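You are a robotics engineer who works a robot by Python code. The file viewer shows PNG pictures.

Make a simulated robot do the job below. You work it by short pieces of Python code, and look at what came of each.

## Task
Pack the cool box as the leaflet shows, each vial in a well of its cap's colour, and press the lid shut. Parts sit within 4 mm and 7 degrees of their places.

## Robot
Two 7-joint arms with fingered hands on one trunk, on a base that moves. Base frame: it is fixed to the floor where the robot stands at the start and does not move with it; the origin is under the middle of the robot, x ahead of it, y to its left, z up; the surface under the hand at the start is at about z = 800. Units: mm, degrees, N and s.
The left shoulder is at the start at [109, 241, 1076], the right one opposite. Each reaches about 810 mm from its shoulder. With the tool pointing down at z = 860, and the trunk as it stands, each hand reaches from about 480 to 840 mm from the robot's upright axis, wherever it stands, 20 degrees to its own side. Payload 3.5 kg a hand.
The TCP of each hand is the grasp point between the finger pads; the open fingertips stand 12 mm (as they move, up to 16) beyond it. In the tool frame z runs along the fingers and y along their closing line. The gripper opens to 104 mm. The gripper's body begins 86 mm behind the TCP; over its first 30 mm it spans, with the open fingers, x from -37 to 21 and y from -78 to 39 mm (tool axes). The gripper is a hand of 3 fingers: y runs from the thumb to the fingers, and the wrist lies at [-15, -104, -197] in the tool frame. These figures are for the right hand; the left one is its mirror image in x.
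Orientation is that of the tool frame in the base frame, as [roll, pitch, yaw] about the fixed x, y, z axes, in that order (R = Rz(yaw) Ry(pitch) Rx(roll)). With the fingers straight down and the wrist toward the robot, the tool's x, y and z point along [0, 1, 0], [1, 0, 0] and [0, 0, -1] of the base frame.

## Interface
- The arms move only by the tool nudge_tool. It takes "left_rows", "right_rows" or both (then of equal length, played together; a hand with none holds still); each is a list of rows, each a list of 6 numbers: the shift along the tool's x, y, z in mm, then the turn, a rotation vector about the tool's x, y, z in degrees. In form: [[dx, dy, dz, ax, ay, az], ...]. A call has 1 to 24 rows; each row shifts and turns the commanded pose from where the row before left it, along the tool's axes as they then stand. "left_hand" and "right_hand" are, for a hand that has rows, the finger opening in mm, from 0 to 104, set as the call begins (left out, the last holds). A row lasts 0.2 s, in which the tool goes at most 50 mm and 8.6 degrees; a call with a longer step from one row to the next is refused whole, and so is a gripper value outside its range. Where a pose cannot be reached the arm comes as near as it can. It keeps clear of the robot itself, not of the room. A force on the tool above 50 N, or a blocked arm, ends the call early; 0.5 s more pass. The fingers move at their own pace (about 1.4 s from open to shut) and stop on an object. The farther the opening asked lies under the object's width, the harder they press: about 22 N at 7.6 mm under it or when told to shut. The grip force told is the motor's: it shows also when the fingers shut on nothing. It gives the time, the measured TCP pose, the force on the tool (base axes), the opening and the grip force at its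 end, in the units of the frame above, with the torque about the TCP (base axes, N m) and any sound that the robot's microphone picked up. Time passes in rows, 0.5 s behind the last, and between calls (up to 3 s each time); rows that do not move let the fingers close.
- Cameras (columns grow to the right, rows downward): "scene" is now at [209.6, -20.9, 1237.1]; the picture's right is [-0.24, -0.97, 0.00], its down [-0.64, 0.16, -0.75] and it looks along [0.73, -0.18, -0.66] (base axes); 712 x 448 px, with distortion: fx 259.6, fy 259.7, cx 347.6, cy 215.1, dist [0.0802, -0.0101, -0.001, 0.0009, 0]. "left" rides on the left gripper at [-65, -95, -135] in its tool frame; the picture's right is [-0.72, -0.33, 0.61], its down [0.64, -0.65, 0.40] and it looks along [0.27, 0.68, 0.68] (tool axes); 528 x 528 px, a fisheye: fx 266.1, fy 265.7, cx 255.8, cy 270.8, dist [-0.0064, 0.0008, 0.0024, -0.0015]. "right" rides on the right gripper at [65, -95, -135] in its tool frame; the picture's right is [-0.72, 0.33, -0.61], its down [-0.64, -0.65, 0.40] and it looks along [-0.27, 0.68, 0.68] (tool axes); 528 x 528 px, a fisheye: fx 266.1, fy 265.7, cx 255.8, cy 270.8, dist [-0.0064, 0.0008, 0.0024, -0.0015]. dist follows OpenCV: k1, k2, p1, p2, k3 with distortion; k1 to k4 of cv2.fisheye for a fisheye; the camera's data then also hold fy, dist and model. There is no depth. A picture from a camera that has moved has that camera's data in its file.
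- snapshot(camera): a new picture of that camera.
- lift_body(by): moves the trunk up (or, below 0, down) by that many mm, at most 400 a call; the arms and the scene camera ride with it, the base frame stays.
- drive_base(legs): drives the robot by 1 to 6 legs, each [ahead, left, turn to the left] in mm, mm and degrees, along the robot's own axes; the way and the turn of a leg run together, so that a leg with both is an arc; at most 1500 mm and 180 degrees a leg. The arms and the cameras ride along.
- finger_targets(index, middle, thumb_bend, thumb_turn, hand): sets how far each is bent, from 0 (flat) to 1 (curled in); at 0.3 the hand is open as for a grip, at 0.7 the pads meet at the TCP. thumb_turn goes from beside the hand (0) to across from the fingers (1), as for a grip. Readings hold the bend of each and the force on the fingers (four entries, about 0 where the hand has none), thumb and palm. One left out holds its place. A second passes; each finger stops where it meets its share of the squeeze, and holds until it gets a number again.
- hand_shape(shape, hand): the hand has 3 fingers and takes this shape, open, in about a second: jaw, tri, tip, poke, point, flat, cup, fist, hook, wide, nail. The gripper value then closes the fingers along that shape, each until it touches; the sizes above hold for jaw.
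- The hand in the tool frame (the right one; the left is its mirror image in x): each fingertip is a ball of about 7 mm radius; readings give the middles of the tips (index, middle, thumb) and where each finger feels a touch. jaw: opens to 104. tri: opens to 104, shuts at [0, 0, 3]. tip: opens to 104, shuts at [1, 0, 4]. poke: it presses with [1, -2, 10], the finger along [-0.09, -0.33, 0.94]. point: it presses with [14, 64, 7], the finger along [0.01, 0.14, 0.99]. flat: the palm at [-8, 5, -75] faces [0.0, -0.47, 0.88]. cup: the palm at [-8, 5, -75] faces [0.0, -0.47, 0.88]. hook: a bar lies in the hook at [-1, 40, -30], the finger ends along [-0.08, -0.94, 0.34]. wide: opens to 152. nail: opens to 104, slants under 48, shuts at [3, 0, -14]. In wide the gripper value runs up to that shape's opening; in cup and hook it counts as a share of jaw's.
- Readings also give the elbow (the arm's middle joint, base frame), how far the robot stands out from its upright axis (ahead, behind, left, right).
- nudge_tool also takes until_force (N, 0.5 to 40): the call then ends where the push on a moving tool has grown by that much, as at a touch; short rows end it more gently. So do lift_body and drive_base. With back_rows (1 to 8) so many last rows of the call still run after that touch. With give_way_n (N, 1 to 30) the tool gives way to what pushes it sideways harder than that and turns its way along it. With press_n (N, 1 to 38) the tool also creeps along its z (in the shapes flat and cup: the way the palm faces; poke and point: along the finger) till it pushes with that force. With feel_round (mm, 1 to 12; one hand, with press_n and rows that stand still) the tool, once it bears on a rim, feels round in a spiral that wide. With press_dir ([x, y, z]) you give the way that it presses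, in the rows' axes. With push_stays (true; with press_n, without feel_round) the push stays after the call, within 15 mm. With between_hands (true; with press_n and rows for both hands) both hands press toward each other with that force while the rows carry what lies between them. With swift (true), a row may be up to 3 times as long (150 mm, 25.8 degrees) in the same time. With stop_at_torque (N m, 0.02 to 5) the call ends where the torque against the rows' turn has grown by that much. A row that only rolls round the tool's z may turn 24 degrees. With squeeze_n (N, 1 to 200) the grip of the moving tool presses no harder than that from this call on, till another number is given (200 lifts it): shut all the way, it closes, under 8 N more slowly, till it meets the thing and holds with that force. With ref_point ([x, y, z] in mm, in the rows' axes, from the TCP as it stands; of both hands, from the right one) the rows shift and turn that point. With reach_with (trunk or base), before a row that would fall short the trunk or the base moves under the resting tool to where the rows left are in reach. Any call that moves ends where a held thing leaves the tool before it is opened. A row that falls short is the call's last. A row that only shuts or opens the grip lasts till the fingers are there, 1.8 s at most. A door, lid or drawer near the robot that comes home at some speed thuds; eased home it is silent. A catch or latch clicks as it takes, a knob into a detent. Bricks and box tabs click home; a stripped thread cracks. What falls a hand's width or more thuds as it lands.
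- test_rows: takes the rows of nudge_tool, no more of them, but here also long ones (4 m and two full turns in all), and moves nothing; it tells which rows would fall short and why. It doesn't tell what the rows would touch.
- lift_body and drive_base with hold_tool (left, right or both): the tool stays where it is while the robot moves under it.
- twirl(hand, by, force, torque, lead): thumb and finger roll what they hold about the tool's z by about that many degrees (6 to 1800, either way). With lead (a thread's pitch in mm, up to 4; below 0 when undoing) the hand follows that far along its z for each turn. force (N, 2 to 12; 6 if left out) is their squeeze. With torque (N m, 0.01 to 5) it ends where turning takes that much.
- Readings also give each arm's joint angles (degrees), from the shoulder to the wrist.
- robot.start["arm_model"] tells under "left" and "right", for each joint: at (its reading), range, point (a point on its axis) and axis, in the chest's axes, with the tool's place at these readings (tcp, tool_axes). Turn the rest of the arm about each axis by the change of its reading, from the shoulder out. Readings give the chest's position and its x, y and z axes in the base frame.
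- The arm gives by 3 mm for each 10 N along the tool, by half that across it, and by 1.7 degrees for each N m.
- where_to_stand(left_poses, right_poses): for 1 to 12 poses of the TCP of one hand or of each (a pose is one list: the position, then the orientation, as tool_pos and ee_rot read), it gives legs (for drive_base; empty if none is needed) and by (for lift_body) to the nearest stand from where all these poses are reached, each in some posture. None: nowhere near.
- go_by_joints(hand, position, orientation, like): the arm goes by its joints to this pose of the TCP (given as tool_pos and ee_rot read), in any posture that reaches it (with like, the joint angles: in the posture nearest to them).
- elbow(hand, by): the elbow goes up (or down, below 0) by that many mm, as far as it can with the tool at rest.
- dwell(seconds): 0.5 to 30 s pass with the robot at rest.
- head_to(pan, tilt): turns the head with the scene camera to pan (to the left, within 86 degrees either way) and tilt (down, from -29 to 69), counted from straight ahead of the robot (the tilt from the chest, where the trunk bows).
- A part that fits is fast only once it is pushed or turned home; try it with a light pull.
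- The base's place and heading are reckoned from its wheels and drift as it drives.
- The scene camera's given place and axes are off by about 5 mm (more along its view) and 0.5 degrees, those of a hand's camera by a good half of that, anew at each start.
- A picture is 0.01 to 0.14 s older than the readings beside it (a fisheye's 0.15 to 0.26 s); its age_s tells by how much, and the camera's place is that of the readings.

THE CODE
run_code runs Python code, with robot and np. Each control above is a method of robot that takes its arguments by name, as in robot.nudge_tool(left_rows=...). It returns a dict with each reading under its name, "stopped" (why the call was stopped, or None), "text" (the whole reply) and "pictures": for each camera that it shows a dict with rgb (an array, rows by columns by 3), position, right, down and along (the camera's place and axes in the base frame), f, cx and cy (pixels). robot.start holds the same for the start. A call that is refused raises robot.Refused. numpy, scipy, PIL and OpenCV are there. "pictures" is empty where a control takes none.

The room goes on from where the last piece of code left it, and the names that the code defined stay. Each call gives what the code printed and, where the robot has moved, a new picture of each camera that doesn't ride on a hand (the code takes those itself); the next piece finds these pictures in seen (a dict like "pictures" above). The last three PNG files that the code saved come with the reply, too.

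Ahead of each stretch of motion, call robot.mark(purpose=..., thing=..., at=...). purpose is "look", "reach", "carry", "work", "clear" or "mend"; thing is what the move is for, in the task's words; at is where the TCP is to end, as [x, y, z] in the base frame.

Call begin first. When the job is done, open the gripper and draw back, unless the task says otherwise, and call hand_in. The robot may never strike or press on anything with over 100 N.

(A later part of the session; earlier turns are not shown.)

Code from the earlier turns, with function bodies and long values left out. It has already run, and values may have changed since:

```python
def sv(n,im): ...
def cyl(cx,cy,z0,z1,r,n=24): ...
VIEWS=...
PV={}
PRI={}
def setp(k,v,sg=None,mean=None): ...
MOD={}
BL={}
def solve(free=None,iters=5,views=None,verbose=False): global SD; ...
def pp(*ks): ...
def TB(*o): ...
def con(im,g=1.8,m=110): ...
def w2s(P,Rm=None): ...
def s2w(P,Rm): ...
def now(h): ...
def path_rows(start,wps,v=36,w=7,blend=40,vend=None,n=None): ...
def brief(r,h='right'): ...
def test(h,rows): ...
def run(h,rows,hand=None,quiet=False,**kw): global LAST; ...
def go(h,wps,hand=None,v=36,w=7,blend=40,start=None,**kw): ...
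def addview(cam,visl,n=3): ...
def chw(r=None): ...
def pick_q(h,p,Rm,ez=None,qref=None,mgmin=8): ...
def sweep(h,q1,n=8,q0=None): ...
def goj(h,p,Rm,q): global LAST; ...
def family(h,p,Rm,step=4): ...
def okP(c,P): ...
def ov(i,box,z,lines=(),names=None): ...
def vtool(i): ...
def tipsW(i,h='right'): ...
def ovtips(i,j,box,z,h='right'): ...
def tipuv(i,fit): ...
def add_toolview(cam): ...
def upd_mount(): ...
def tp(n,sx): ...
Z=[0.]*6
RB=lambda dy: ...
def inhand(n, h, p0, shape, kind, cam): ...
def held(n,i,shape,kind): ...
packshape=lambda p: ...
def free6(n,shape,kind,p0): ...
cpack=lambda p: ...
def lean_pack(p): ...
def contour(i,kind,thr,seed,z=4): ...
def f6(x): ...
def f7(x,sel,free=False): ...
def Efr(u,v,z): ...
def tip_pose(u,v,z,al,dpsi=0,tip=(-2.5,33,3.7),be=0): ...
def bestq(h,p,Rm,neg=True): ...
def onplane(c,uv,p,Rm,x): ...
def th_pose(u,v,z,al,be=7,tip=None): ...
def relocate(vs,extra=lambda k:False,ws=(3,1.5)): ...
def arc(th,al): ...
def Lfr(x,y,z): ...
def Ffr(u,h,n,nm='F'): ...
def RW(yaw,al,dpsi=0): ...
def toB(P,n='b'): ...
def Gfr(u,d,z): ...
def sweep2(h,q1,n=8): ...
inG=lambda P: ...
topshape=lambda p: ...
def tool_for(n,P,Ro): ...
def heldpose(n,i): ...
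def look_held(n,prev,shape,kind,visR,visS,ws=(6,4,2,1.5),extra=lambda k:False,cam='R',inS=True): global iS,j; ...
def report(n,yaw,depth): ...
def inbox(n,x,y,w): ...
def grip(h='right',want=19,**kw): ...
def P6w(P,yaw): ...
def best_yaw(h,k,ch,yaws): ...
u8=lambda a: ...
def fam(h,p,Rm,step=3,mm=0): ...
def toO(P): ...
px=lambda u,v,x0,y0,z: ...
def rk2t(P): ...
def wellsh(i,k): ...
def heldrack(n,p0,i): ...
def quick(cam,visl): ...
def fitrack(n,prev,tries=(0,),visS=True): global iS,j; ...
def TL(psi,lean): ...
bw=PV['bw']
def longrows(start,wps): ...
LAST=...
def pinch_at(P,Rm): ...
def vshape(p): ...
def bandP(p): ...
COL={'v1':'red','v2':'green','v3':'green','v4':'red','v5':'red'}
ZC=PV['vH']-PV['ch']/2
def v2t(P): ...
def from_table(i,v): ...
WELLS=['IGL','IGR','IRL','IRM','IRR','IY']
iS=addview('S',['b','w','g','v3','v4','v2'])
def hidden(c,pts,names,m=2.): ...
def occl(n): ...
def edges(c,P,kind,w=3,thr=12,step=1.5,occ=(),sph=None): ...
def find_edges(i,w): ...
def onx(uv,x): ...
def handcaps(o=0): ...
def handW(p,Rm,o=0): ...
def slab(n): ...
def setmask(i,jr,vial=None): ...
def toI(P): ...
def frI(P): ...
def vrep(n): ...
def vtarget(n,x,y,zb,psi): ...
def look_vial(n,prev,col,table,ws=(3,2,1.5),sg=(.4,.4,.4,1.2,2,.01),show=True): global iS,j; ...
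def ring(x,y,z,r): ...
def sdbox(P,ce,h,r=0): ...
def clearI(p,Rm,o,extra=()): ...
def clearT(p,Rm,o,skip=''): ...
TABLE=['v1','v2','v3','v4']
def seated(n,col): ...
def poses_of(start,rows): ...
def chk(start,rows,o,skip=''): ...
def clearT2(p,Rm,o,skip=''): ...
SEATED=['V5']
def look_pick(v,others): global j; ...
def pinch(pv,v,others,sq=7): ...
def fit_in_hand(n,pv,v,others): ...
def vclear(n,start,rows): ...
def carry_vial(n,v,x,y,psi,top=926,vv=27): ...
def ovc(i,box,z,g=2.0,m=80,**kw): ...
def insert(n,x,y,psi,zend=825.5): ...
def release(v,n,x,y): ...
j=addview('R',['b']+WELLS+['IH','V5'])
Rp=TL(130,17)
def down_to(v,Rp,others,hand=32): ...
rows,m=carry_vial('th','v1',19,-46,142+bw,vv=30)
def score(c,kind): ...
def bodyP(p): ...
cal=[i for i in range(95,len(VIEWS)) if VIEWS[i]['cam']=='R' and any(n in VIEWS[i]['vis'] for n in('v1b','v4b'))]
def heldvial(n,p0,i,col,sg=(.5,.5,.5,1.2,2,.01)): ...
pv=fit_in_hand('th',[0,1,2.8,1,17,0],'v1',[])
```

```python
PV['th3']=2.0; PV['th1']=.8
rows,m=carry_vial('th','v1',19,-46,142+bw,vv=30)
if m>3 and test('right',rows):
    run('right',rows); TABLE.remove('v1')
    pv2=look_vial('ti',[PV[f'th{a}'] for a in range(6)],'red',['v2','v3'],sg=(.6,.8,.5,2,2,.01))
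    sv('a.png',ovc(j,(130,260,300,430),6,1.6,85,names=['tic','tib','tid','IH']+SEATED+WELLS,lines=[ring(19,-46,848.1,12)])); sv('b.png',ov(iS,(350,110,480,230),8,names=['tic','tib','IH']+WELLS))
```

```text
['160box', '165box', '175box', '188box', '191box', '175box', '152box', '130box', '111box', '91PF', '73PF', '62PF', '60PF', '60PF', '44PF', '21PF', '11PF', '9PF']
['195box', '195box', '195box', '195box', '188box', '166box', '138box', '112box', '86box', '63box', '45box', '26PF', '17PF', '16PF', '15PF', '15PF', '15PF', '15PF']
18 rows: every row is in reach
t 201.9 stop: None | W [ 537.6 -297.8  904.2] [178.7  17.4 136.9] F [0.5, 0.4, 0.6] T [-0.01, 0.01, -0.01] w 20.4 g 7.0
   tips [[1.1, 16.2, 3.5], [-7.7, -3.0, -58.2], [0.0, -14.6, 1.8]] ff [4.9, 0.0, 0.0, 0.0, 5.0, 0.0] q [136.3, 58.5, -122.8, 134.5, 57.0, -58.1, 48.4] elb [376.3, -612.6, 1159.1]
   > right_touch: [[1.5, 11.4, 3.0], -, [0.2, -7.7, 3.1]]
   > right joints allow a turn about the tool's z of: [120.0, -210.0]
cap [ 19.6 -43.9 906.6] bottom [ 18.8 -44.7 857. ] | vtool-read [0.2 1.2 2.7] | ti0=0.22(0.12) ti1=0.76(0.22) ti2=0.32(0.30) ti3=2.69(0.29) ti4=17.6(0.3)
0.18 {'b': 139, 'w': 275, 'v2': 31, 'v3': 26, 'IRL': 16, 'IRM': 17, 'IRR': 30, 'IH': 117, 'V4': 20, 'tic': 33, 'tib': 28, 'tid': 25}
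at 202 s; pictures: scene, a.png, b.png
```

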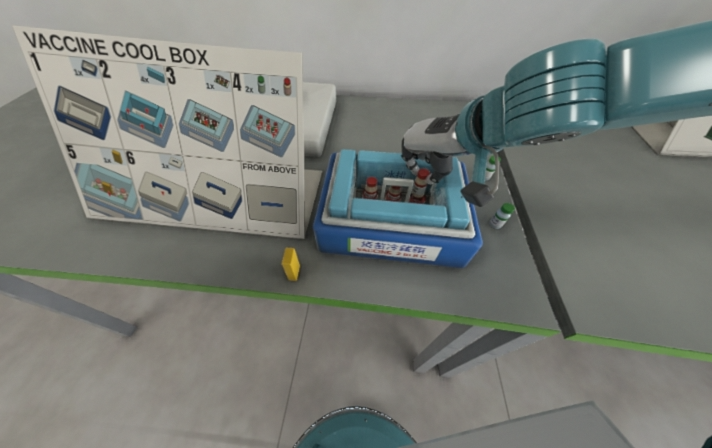

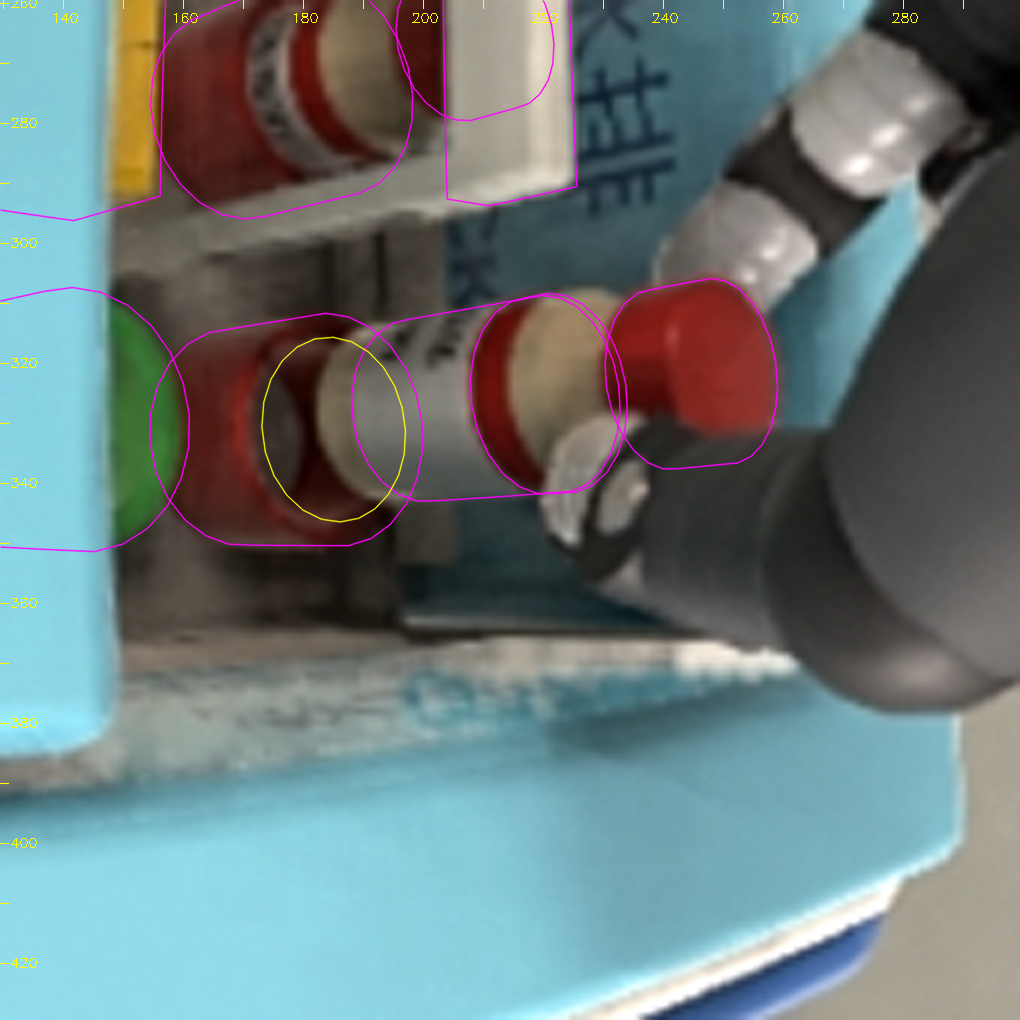

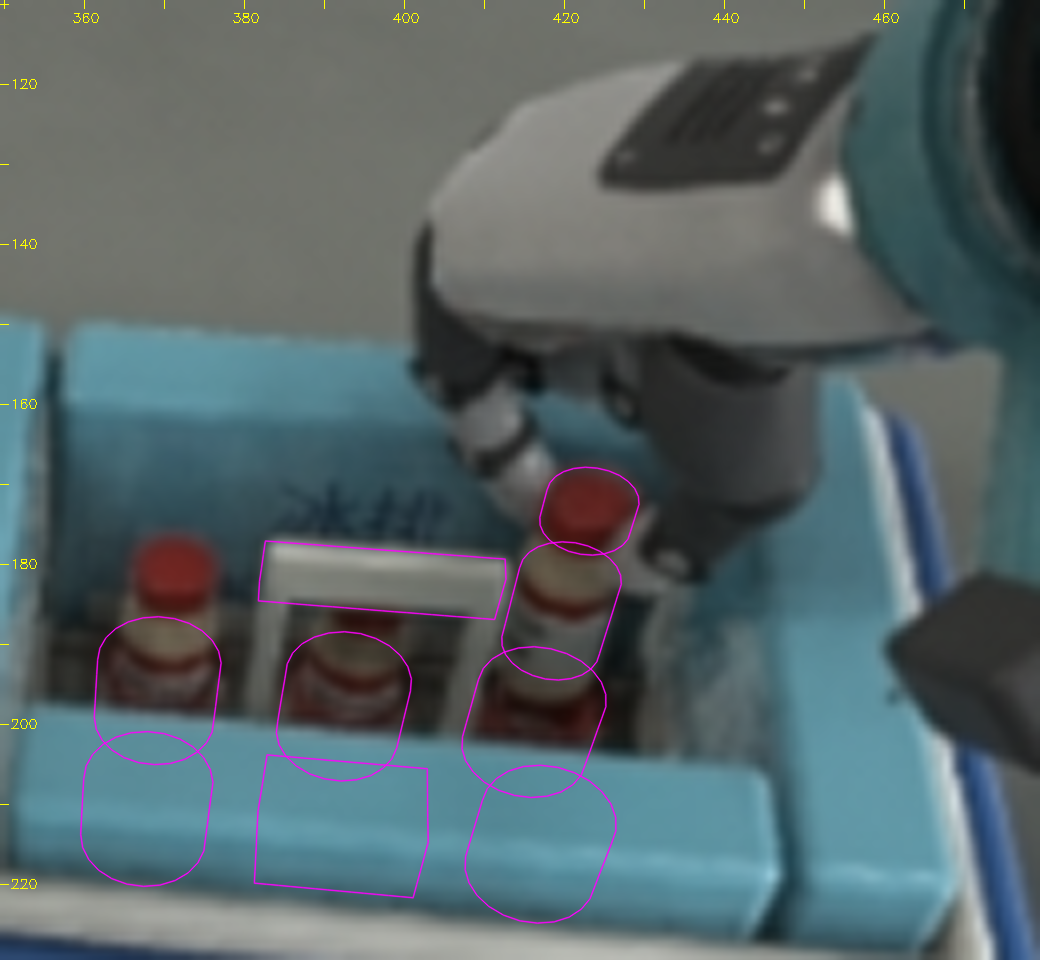

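```python
def refit(n,drop=('b','w','v2','v3'),ws=(2.5,1.5)):
    VIEWS[j]['vis']=[k for k in VIEWS[j]['vis'] if k not in drop]
    for a in range(6): PV[f'n{j}_{a}']=0
    relocate([j,iS],lambda k:k[:-1]==n,ws); vrep(n); print({k[1]:len(v[0]) for k,v in BL.items() if k[0]==j}); pp(*[f'n{j}_{a}' for a in range(6)])
for a,(v,sg) in enumerate(zip([0,1.2,1.4,3,17.4],[.4,.4,.3,1,1])): PRI[f'ti{a}']=(v,sg)
refit('ti')
P=now('right')[0]+now('right')[1]@[PV[f'ti{a}'] for a in range(3)]; print('cap by reading',toI(P))
sv('a.png',ovc(j,(130,230,270,370),7.5,1.6,85,names=['tic','tib','tid','IH']+SEATED+WELLS,lines=[ring(19,-46,848.1,12),ring(19,-46,848.1,15.1)])); sv('b.png',ov(j,(0,100,400,528),2.5,names=['b','w','sPL','sPR','sPF','sPN','v2','v3']+SEATED))
```

```text
cap [ 20.5 -43.8 905.5] bottom [ 19.3 -44.7 856. ] | vtool-read [0.5 1.2 2.2] | ti0=-0.00(0.10) ti1=1.19(0.16) ti2=0.95(0.22) ti3=3.09(0.27) ti4=17.9(0.3)
{'IRL': 8, 'IRM': 8, 'IRR': 29, 'IH': 101, 'V4': 6, 'tic': 31, 'tib': 29, 'tid': 24}
n111_0=1.09(0.16) n111_1=-1.97(0.22) n111_2=-1.22(0.20) n111_3=-0.11(0.06) n111_4=-0.06(0.05) n111_5=-0.05(0.06)
cap by reading [ 20.1 -45.  903.3]
at 202 s; pictures: a.png, b.png
```

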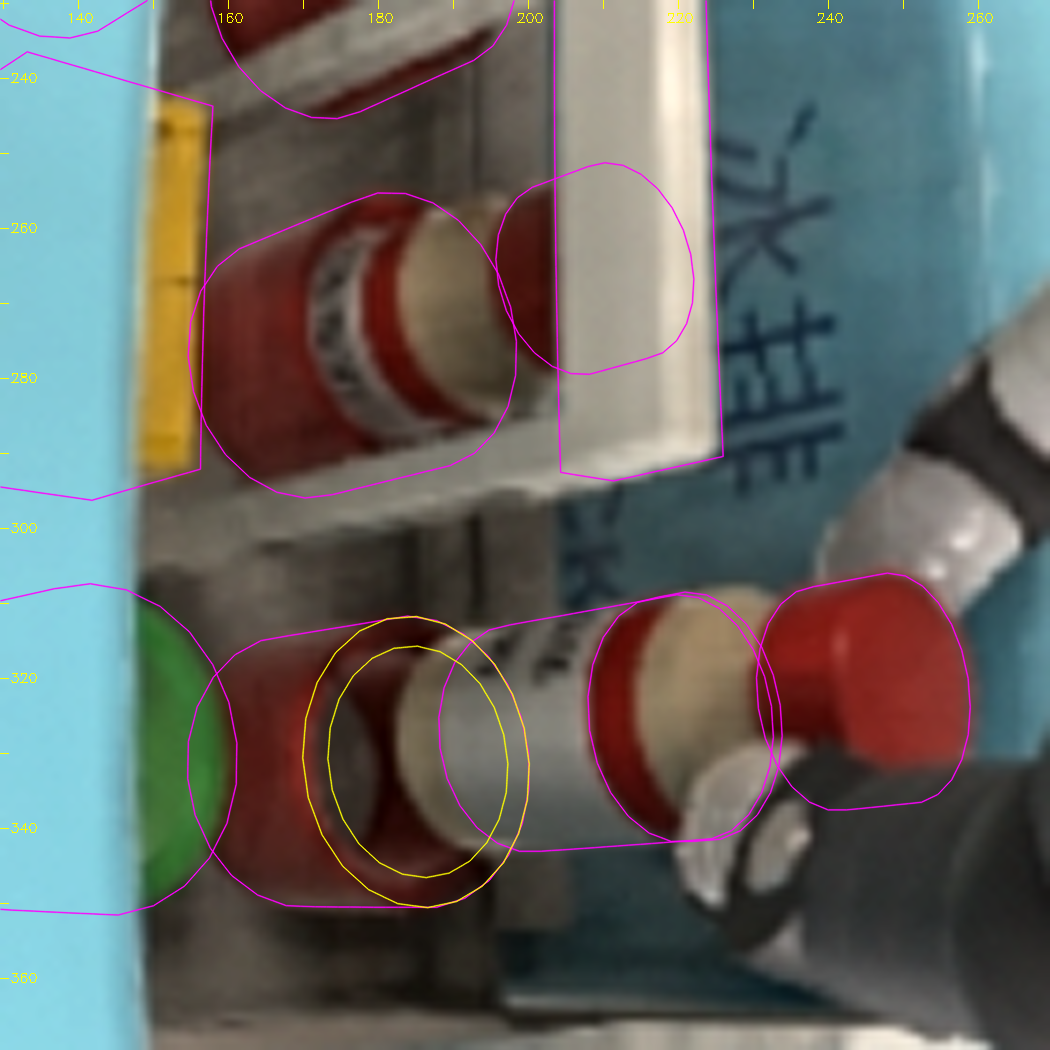

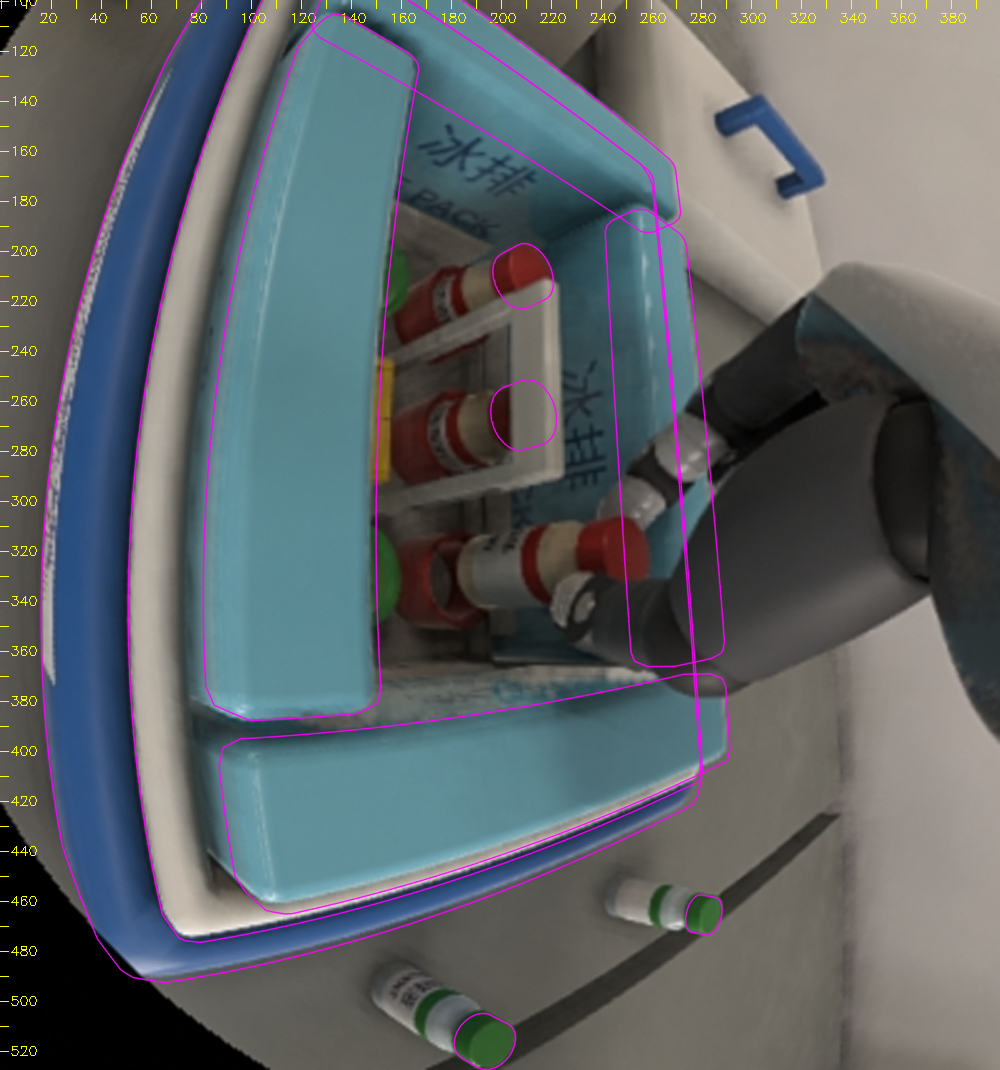

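```python
def insert(n,x,y,psi,zend=825.5,wv=.6):
    pa,Ra=vtool(j); pb,Rb=now('right'); st=(wv*pa+(1-wv)*pb,Ra); st[0][2]=pb[2]+.5
    rows=path_rows(st,[vtarget(n,x,y,851.0,psi),vtarget(n,x,y,zend,psi)],v=3.4,w=1.5,blend=1); chk(st,rows,0)
    if test('right',rows): run('right',rows,until_force=2.5)
    P=now('right')[0]+now('right')[1]@[PV[f'{n}{a}'] for a in range(3)]; print('foot by reading',np.round(toI(P-[0,0,ZC]),1))
insert('ti',18.7,-46,142+bw,zend=825)
```

```text
['8PF', '9PR', '8PR', '7PR', '6PR', '5PR', '5PR', '4PR', '4PR', '4PR', '3PR']
11 rows: every row is in reach
t 204.8 stop: stopped in row 11 (right hand): the force on the tool changed by as much as was asked; the commanded pose now lies on the row's line, as far along as the tool got | W [ 536.5 -299.2  877.2] [176.5  17.9 136.7] F [0.0, 0.0, 1.4] T [-0.01, -0.01, -0.01] w 20.4 g 6.4
   tips [[1.1, 16.2, 3.5], [-7.7, -3.0, -58.2], [0.0, -14.6, 1.8]] ff [5.3, 0.1, 0.0, 0.0, 5.4, 0.0] q [130.9, 60.4, -122.9, 136.9, 47.4, -57.8, 52.2] elb [378.2, -621.0, 1141.3]
   > right_touch: [[0.8, 11.0, 2.5], -, [0.6, -7.3, 3.5]]
   > right joints allow a turn about the tool's z of: [110.0, -220.0]
   > stopped in row 11 (right hand): the force on the tool changed by as much as was asked; the commanded pose now lies on the row's line, as far along as the tool got
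foot by reading [ 19.1 -46.5 826.8]
at 205 s; pictures: scene
```

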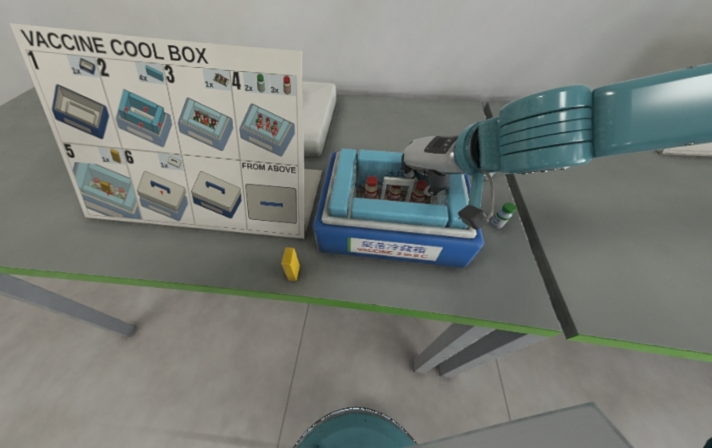

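```python
print(clearT2(*now('right'),4))
release('v1','1',19,-46)
j=addview('R',WELLS+['IH','V5','V4']); setmask(j,j); relocate([j]); print(vtool(j)[0]-now('right')[0])
sv('a.png',ovc(j,(130,180,330,400),5,1.6,85,names=SEATED+['IH']+WELLS))
for nm,(x,y),psis in [('NL',(-19,46),range(134,156,2)),('NR',(-19,-46),range(212,236,2))]:
    for lean in (-6,-9,-12,-15,-18):
        res=[]
        for psi in psis:
            p,Rm=pinch_at(frI([x,y,877]),TL(psi+bw,lean)); c=clearI(p,Rm,4); k=min(c,key=c.get); res.append((round(float(c[k]),1),psi,k))
        print(nm,lean,max(res))
```

```text
(np.float64(0.905208975601882), 'PR')
t 205.4 stop: None | W [ 536.6 -299.1  877.1] [176.5  17.9 136.8] F [0.2, -0.5, 0.9] T [0.02, -0.02, -0.01] w 21.9 g 0.1
   tips [[-0.6, 18.1, 4.2], [-7.7, -3.0, -58.2], [-0.3, -16.6, 3.4]] ff [0.3, 0.1, 0.0, 0.0, 0.4, 0.0] q [130.9, 60.4, -122.9, 136.9, 47.3, -57.8, 52.2] elb [378.2, -621.0, 1141.3]
   > right_touch: [[1.7, 10.7, 2.6], -, [0.5, -8.6, 3.0]]
   > right joints allow a turn about the tool's z of: [110.0, -220.0]
[-0.4 -0.  -0. ]
NL -6 (1.5, 142, 'PN')
NL -9 (2.5, 142, 'PL')
NL -12 (3.4, 142, 'PL')
NL -15 (4.3, 142, 'PL')
NL -18 (4.4, 142, 'IH')
NR -6 (1.5, 218, 'PR')
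NR -9 (2.5, 220, 'PN')
NR -12 (3.0, 220, 'IH')
NR -15 (2.1, 224, 'IH')
NR -18 (1.1, 228, 'IH')
at 205 s; pictures: scene, a.png
```

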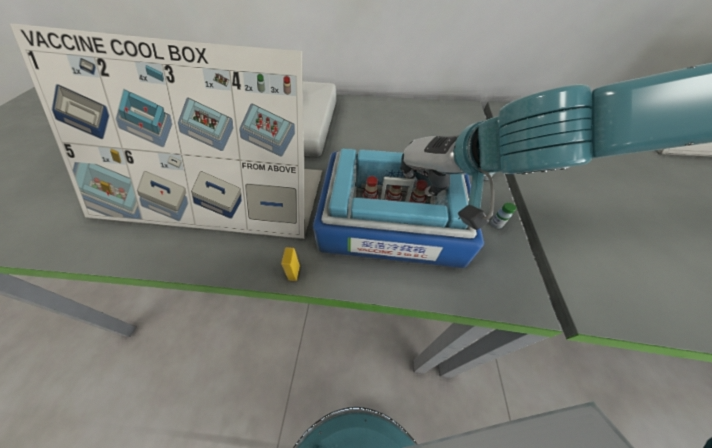

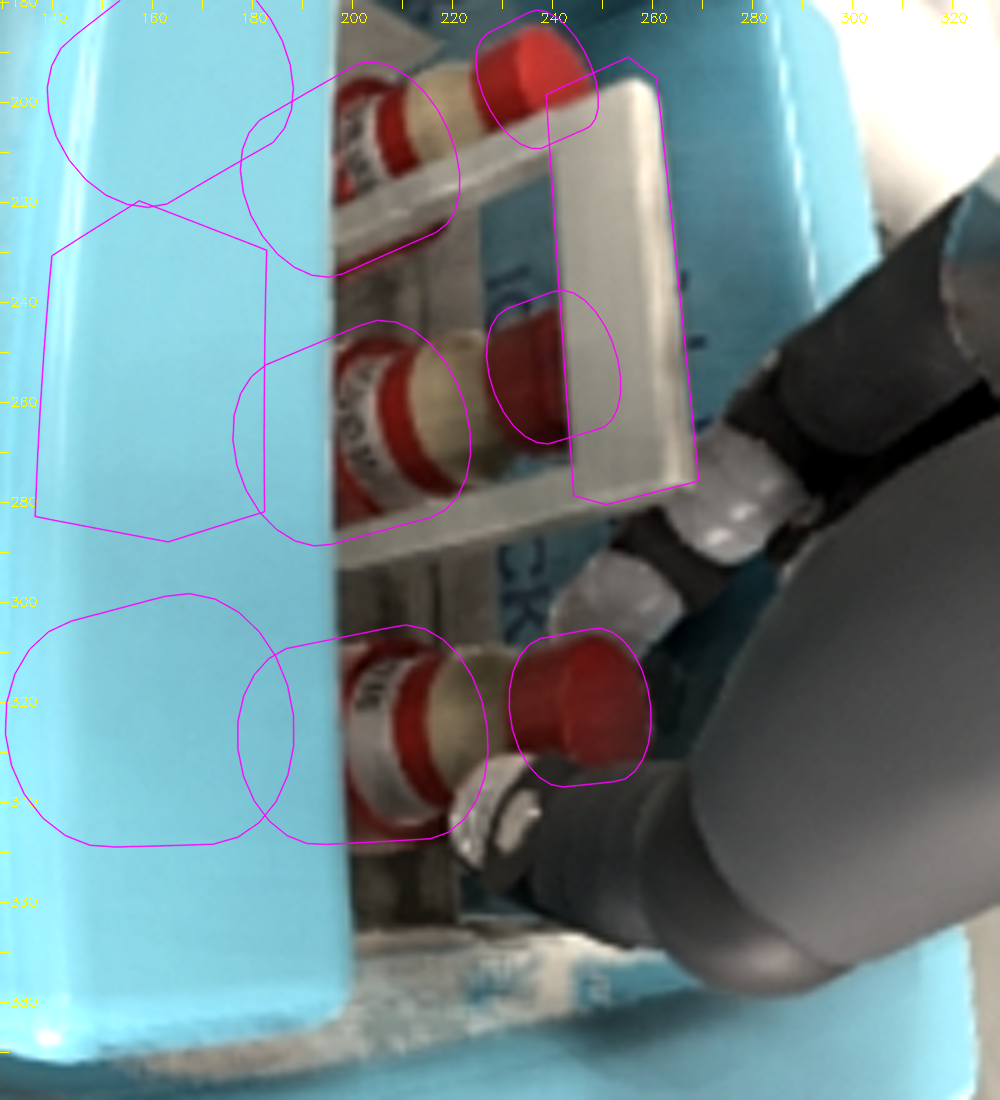

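```python
run('right',[Z,Z],hand=25)
j=addview('R',WELLS+['IH','V5','V4']); setmask(j,j); relocate([j],ws=(6,4,2,1.5)); print(vtool(j)[0]-now('right')[0])
iS=addview('S',['g','v3','b','w','V4']); setmask(iS,j); relocate([iS])
sv('a.png',ovc(j,(0,60,400,528),2.4,1.3,95,names=SEATED+['IH','b','w','v2','v3']+WELLS)); sv('b.png',ov(iS,(270,100,540,300),4,names=['g','v3','b','w','V4','IH','sPL','sPN']))
```

```text
t 206.3 stop: None | W [ 536.6 -299.1  876.9] [176.5  17.9 136.7] F [0.2, -0.2, -0.4] T [-0.02, -0.01, 0.04] w 24.4 g 0.0
   tips [[-0.6, 18.1, 4.2], [-7.5, -3.6, -53.1], [0.5, -19.0, 3.6]] ff [0.0, 0.0, 0.0, 0.1, 0.1, 0.1] q [130.9, 60.4, -123.0, 136.8, 47.3, -57.8, 52.3] elb [378.2, -621.0, 1141.3]
   > right joints allow a turn about the tool's z of: [110.0, -220.0]
[-1.3  1.7  0.6]
at 206 s; pictures: scene, a.png, b.png
```

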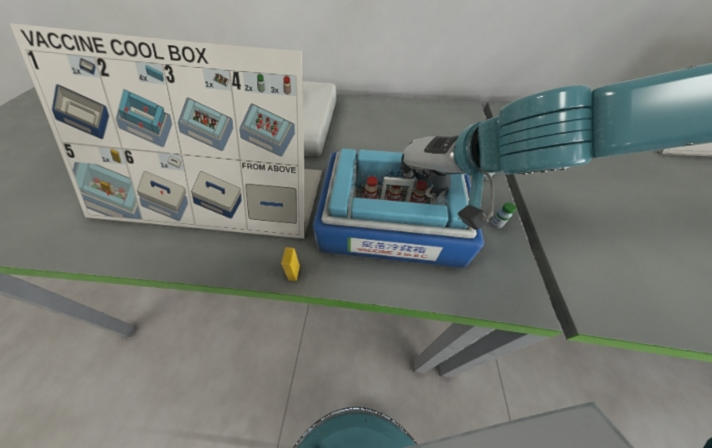

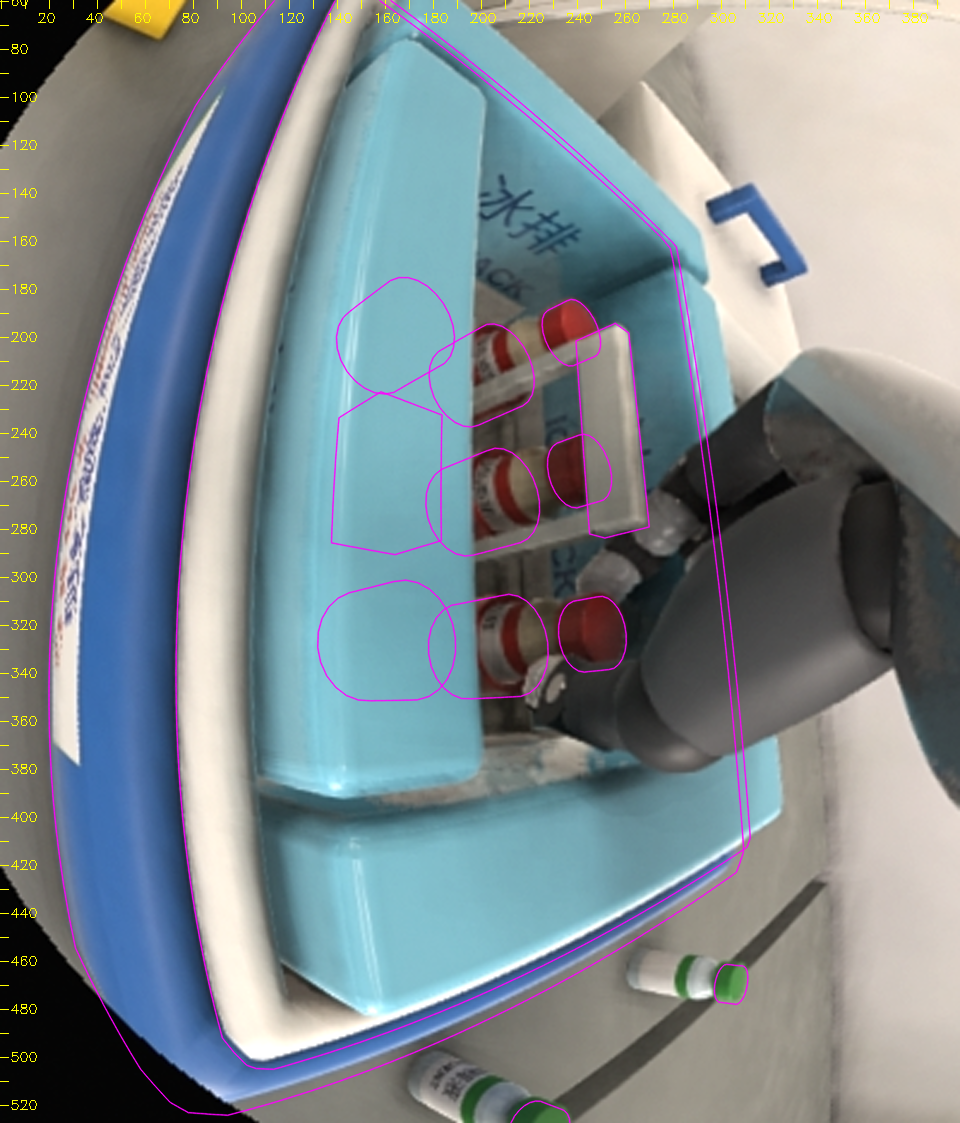

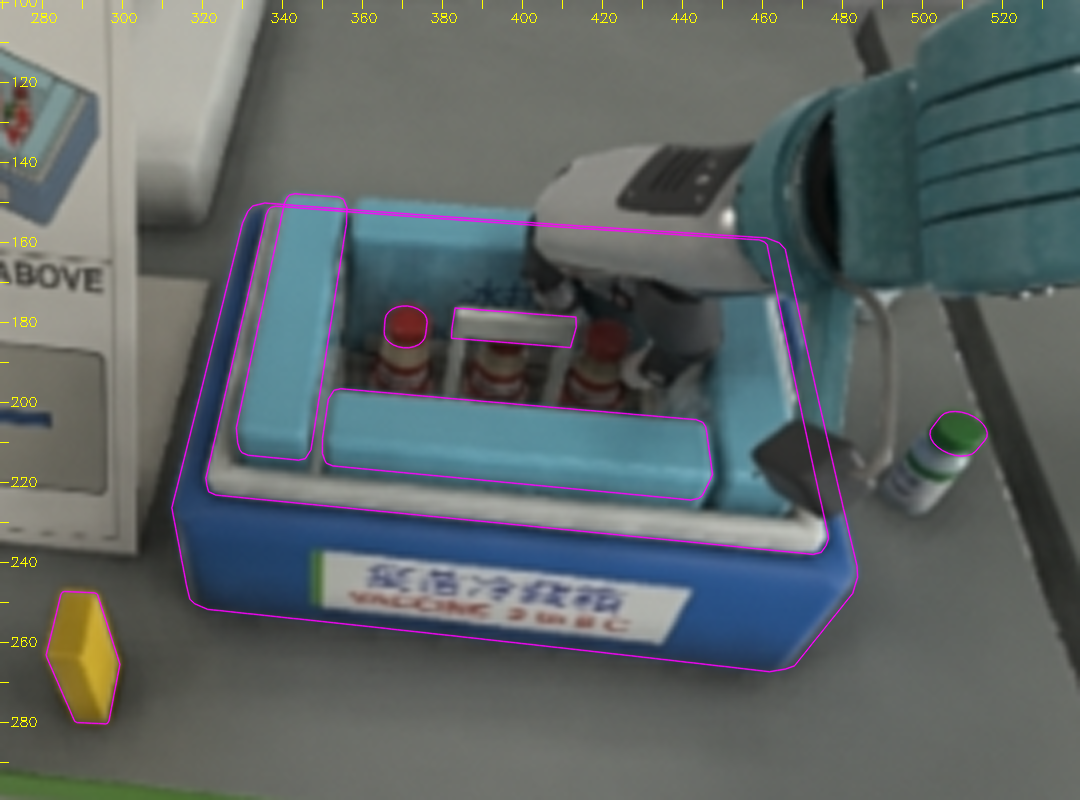

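```python
Rp=TL(137,-16); pg,_=pinch_at([PV['v2x'],PV['v2y'],849.3],Rp); pl,Rl=pinch_at(frI([-19,46,877]),TL(142+bw,-16))
st=now('right')
ok=test('right',longrows(st,[(st[0]+[0,0,72],st[1]),(pg+[0,0,90],Rp),(pg,Rp),(pg+[0,0,125],Rp),(pl+[0,0,100],Rl),(pl,Rl)]))
rows=path_rows(st,[(st[0]+[0,0,70],st[1]),(pg+[-8,14,88],Rp),(pg+[0,0,28],Rp)],v=28,w=7,blend=[26,32])
m=chk(st,rows,3.3,'')
robot.mark(purpose='reach',thing='green vial',at=[float(x) for x in pg])
if ok and m>1 and test('right',rows):
    run('right',rows)
    pv=look_pick('v2',['v3'])
    sv('a.png',ov(j,(0,100,400,500),2.6))
```

```text
6 rows: every row is in reach
['3PR', '8PF', '23PR', '27PR', '26PR', '28PR', '36PR', '52box', '61box', '67v2', '43v2', '27v2', '19v2']
13 rows: every row is in reach
t 209.3 stop: None | W [ 644.  -469.8  880.6] [180.  -15.8 137.2] F [0.0, 0.1, 0.6] T [0.03, -0.01, 0.0] w 26.4 g 0.1
   tips [[1.9, 18.7, 3.7], [-8.7, -4.1, -47.2], [0.2, -19.8, 3.3]] ff [0.0, 0.0, 0.0, 0.0, 0.0, 0.0] q [119.7, 70.1, -114.1, 75.8, 131.9, -58.6, -35.9] elb [350.6, -655.4, 1103.2]
   > right joints allow a turn about the tool's z of: [170.0, -50.0]
vial in tool [-10.1  -0.8  32.8   0.1 -15.9   0. ] by reading [-8.3 -0.1 30. ] {'v2': 26, 'v2b': 20, 'v2d': 8, 'v3': 50, 'b': 219}
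at 209 s; pictures: scene, a.png
```

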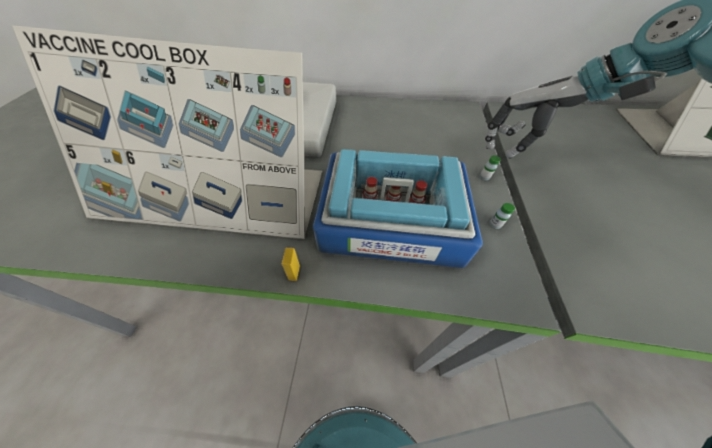

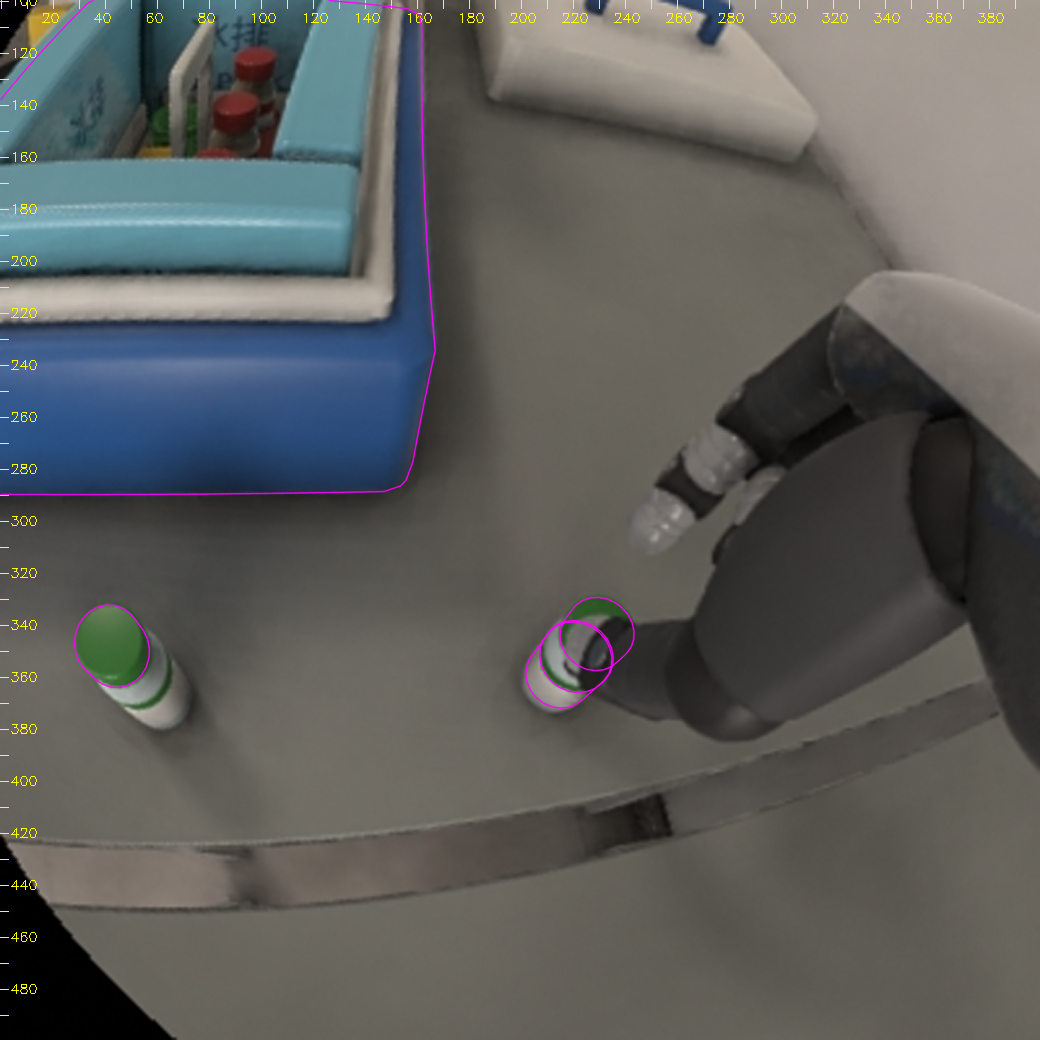

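```python
def down_to(v,Rp,others,hand=32):
    pa,Ra=vtool(j); pb,Rb=now('right'); st=(.5*pa+.5*pb,Ra); st[0][2]=pb[2]+.4
    go('right',[(np.array([PV[v+'x'],PV[v+'y'],PV['zt']+ZC])-Rp@[0.1,-0.2,3.0],Rp)],hand=hand,v=10,w=3,start=st)
    return look_pick(v,others)
pv=down_to('v2',Rp,['v3'])
sv('a.png',ov(j,(150,250,330,430),6))
```

```text
5 rows: every row is in reach
t 210.8 stop: None | W [ 644.5 -472.2  852.9] [180.  -15.8 136.8] F [0.0, -0.1, 0.5] T [0.05, 0.01, 0.01] w 33.1 g 0.1
   tips [[0.2, 23.9, 4.1], [-8.7, -4.1, -47.2], [-0.4, -23.3, 2.5]] ff [0.0, 0.0, 0.0, 0.1, 0.1, 0.0] q [115.0, 69.6, -113.6, 74.8, 133.1, -55.3, -38.7] elb [350.9, -651.3, 1091.8]
   > right joints allow a turn about the tool's z of: [180.0, -50.0]
vial in tool [  1.   -0.5   3.7   0.  -15.8   0. ] by reading [1.2 1.3 3.9] {'v2': 50, 'v2b': 21, 'v2d': 6, 'v3': 49, 'b': 212}
at 211 s; pictures: scene, a.png
```

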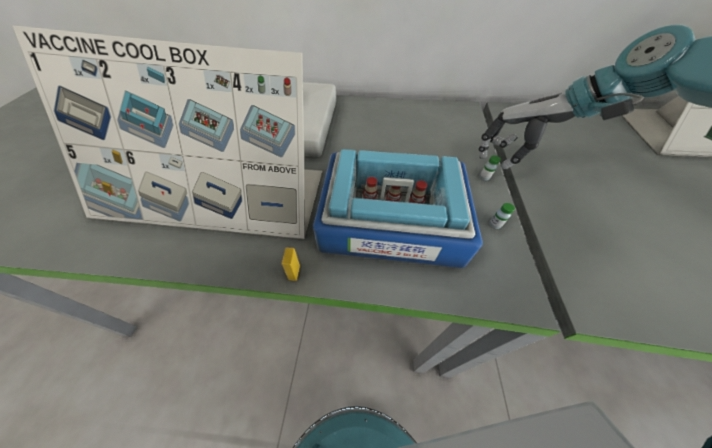

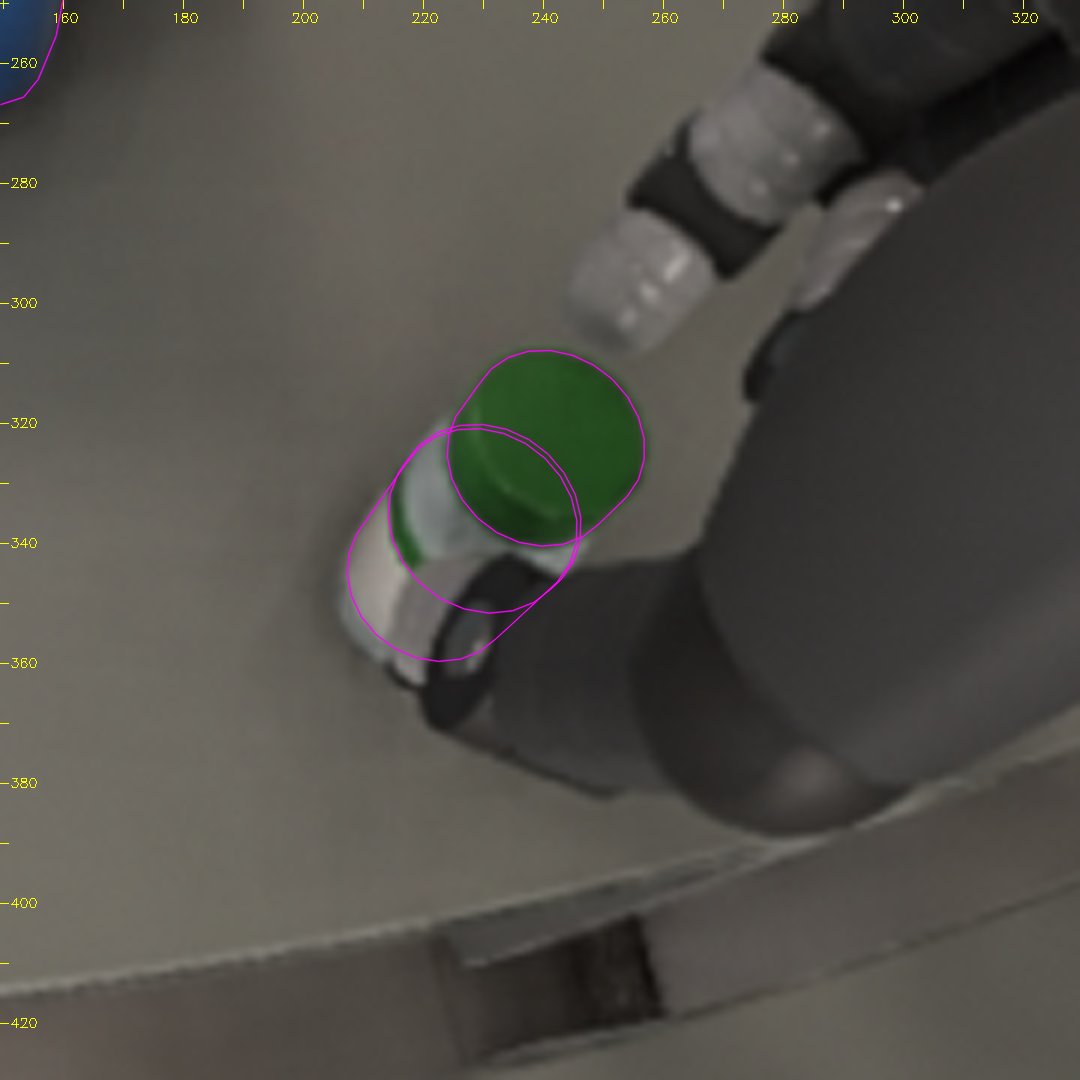

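```python
def pinch(pv,v,others,sq=7):
    rd=now('right')[1].T@(np.array([PV[v+'x'],PV[v+'y'],PV['zt']+ZC])-now('right')[0])
    w=np.array([.8,.85,.5]); d=(w*np.array(pv[:3])+(1-w)*rd)-[0.1,-0.4,3.2]; print('trim',np.round(d,1))
    run('right',[list(map(float,d))+[0,0,0],Z,Z,Z],hand=0,squeeze_n=sq)
    if LAST['right_finger_force']<sq-1.5: run('right',[Z,Z])
    return look_pick(v,others)
pv=pinch(pv,'v2',['v3']); pv=fit_in_hand('tj',pv,'v2',[])
sv('a.png',ov(j,(180,280,290,390),9))
rows,m=carry_vial('tj','v2',-19,46,142+bw,vv=30); print(m,test('right',rows))
```

```text
trim [0.9 0.2 0.6]
t 212.1 stop: None | W [ 644.3 -471.7  852.6] [180.  -15.8 136.8] F [-0.6, 0.9, 0.3] T [0.0, 0.01, 0.03] w 17.2 g 6.8
   tips [[0.2, 12.7, 4.2], [-9.1, -4.1, -49.8], [0.0, -18.2, 3.2]] ff [5.0, 0.0, 0.2, 0.0, 5.0, 0.0] q [115.1, 69.8, -113.6, 75.2, 133.0, -55.2, -38.5] elb [355.1, -651.7, 1092.4]
   > right_touch: [[0.5, 8.3, 4.6], -, [-0.2, -12.6, 2.9]]
   > right joints allow a turn about the tool's z of: [180.0, -50.0]
vial in tool [  0.6  -0.2   3.5  -0.  -15.7   0. ] by reading [0.8 1.1 3.4] {'v2': 34, 'v2b': 22, 'v3': 50, 'b': 217}
tj0=0.34(0.15) tj1=-0.70(0.27) tj2=3.56(0.35) tj3=3.47(0.33) tj4=-15.2(0.2)
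['72box', '72box', '78box', '92box', '101box', '94box', '79PR', '67PR', '60PR', '60PR', '61PF', '63PF', '61IH', '61IH', '47PN', '24PN', '13PN', '10PN']
['73box', '73box', '73box', '73box', '70box', '53box', '39box', '22PR', '15PR', '15PF', '15PF', '23PF', '18IH', '16IH', '15IH', '14p1', '14p1', '14p1']
18 rows: every row is in reach
10.077940450802444 True
at 212 s; pictures: scene, a.png
```

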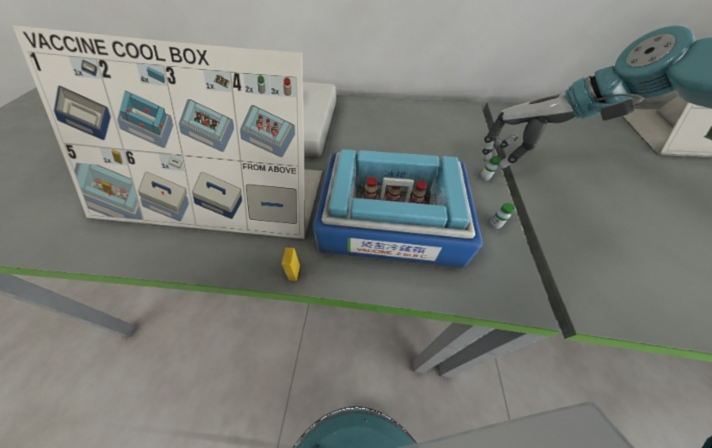

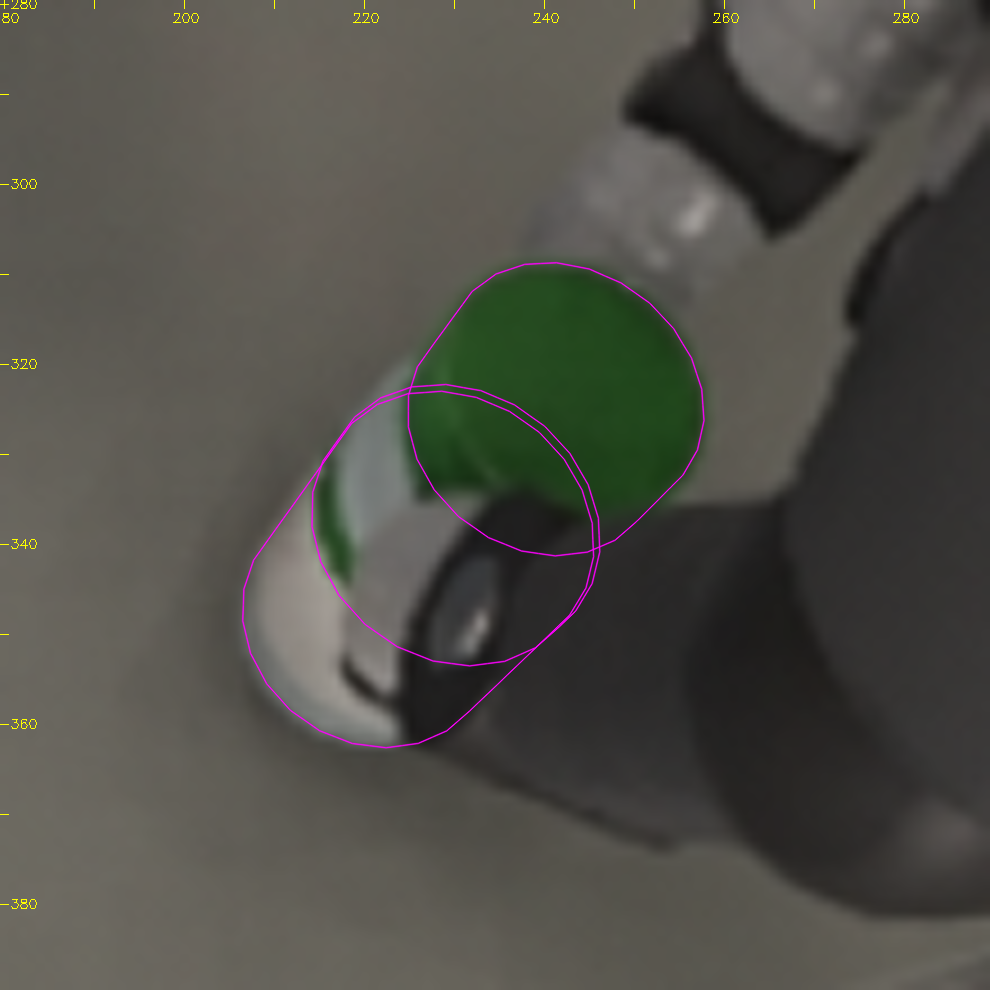

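```python
def bodyG(p): return np.r_[cyl(0,0,1.5,30,p['ur']-.2),cyl(0,0,0,30,p['ur']-1.7)]
for v in ('v2','v3'): MOD[v+'b']=((lambda p,v=v:bodyG(p)+[p[v+'x'],p[v+'y'],p['zt']]),'minc')
def heldvial(n,p0,i,col,sg=(.5,.5,.5,1.2,2,.01)):
    for a in range(6): setp(f'{n}{a}',p0[a],sg[a])
    MOD[n+'c']=held(n,i,lambda p:v2t(cyl(0,0,p['vH']-p['ch'],p['vH'],p['cr'])),col)
    MOD[n+'b']=held(n,i,lambda p:v2t((bodyP if col=='red' else bodyG)(p)),'minc'); MOD[n+'d']=held(n,i,lambda p:v2t(bandP(p)),col)
pv=fit_in_hand('tj',[0.4,-0.5,3.5,0,-15.7,0],'v2',[])
PV['tj1']=-1.3
rows,m=carry_vial('tj','v2',-19,46,142+bw,vv=30)
if m>3 and test('right',rows+[Z]):
    run('right',rows+[Z]); TABLE.remove('v2')
    pv2=look_vial('tk',[PV[f'tj{a}'] for a in range(6)],'green',['v3'],sg=(.6,1,.4,2,2,.01))
    sv('a.png',ovc(j,(130,260,300,430),6,1.6,85,names=['tkc','tkb','tkd','IH']+SEATED+WELLS,lines=[ring(-19,46,848.1,12)])); sv('b.png',ov(iS,(330,110,460,230),8,names=['tkc','tkb','IH']+WELLS))
```

```text
tj0=0.62(0.14) tj1=-1.23(0.25) tj2=3.27(0.34) tj3=-0.25(0.23) tj4=-15.6(0.2)
['72box', '72box', '78box', '92box', '101box', '94box', '78PR', '66PR', '61PR', '60PR', '61PF', '62PF', '62IH', '62IH', '48PN', '24PN', '14PN', '11PL']
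['73box', '73box', '73box', '73box', '70box', '53box', '39box', '22PR', '15PR', '15PF', '16PF', '23PF', '18IH', '16IH', '15IH', '14p1', '14p1', '14p1']
19 rows: every row is in reach
t 216.3 stop: None | W [ 508.3 -202.8  905.6] [-179.7  -15.9  137.2] F [-0.8, 0.5, -0.9] T [0.01, -0.01, 0.01] w 15.3 g 6.8
   tips [[0.2, 12.7, 4.2], [-9.4, -2.2, -59.0], [-0.5, -17.0, 3.3]] ff [5.5, 0.1, 0.0, 0.1, 5.5, 0.1] q [136.4, 50.0, -124.6, 121.1, 91.6, -33.8, 42.2] elb [397.9, -580.5, 1172.9]
   > right_touch: [[1.2, 8.5, 3.6], -, [0.0, -11.2, 3.5]]
   > right joints allow a turn about the tool's z of: [170.0, -190.0]
cap [-20.5  47.6 903.9] bottom [-21.4  47.6 854.4] | vtool-read [-0.3  1.7  0.1] | tk0=0.95(0.14) tk1=-1.91(0.23) tk2=2.14(0.27) tk3=0.44(0.27) tk4=-15.0(0.2)
0.2 {'b': 197, 'w': 187, 'IGL': 9, 'IGR': 45, 'IRM': 31, 'IRR': 29, 'IY': 57, 'IH': 66, 'V5': 10, 'V1': 44, 'tkc': 28, 'tkb': 12}
at 216 s; pictures: scene, a.png, b.png
```

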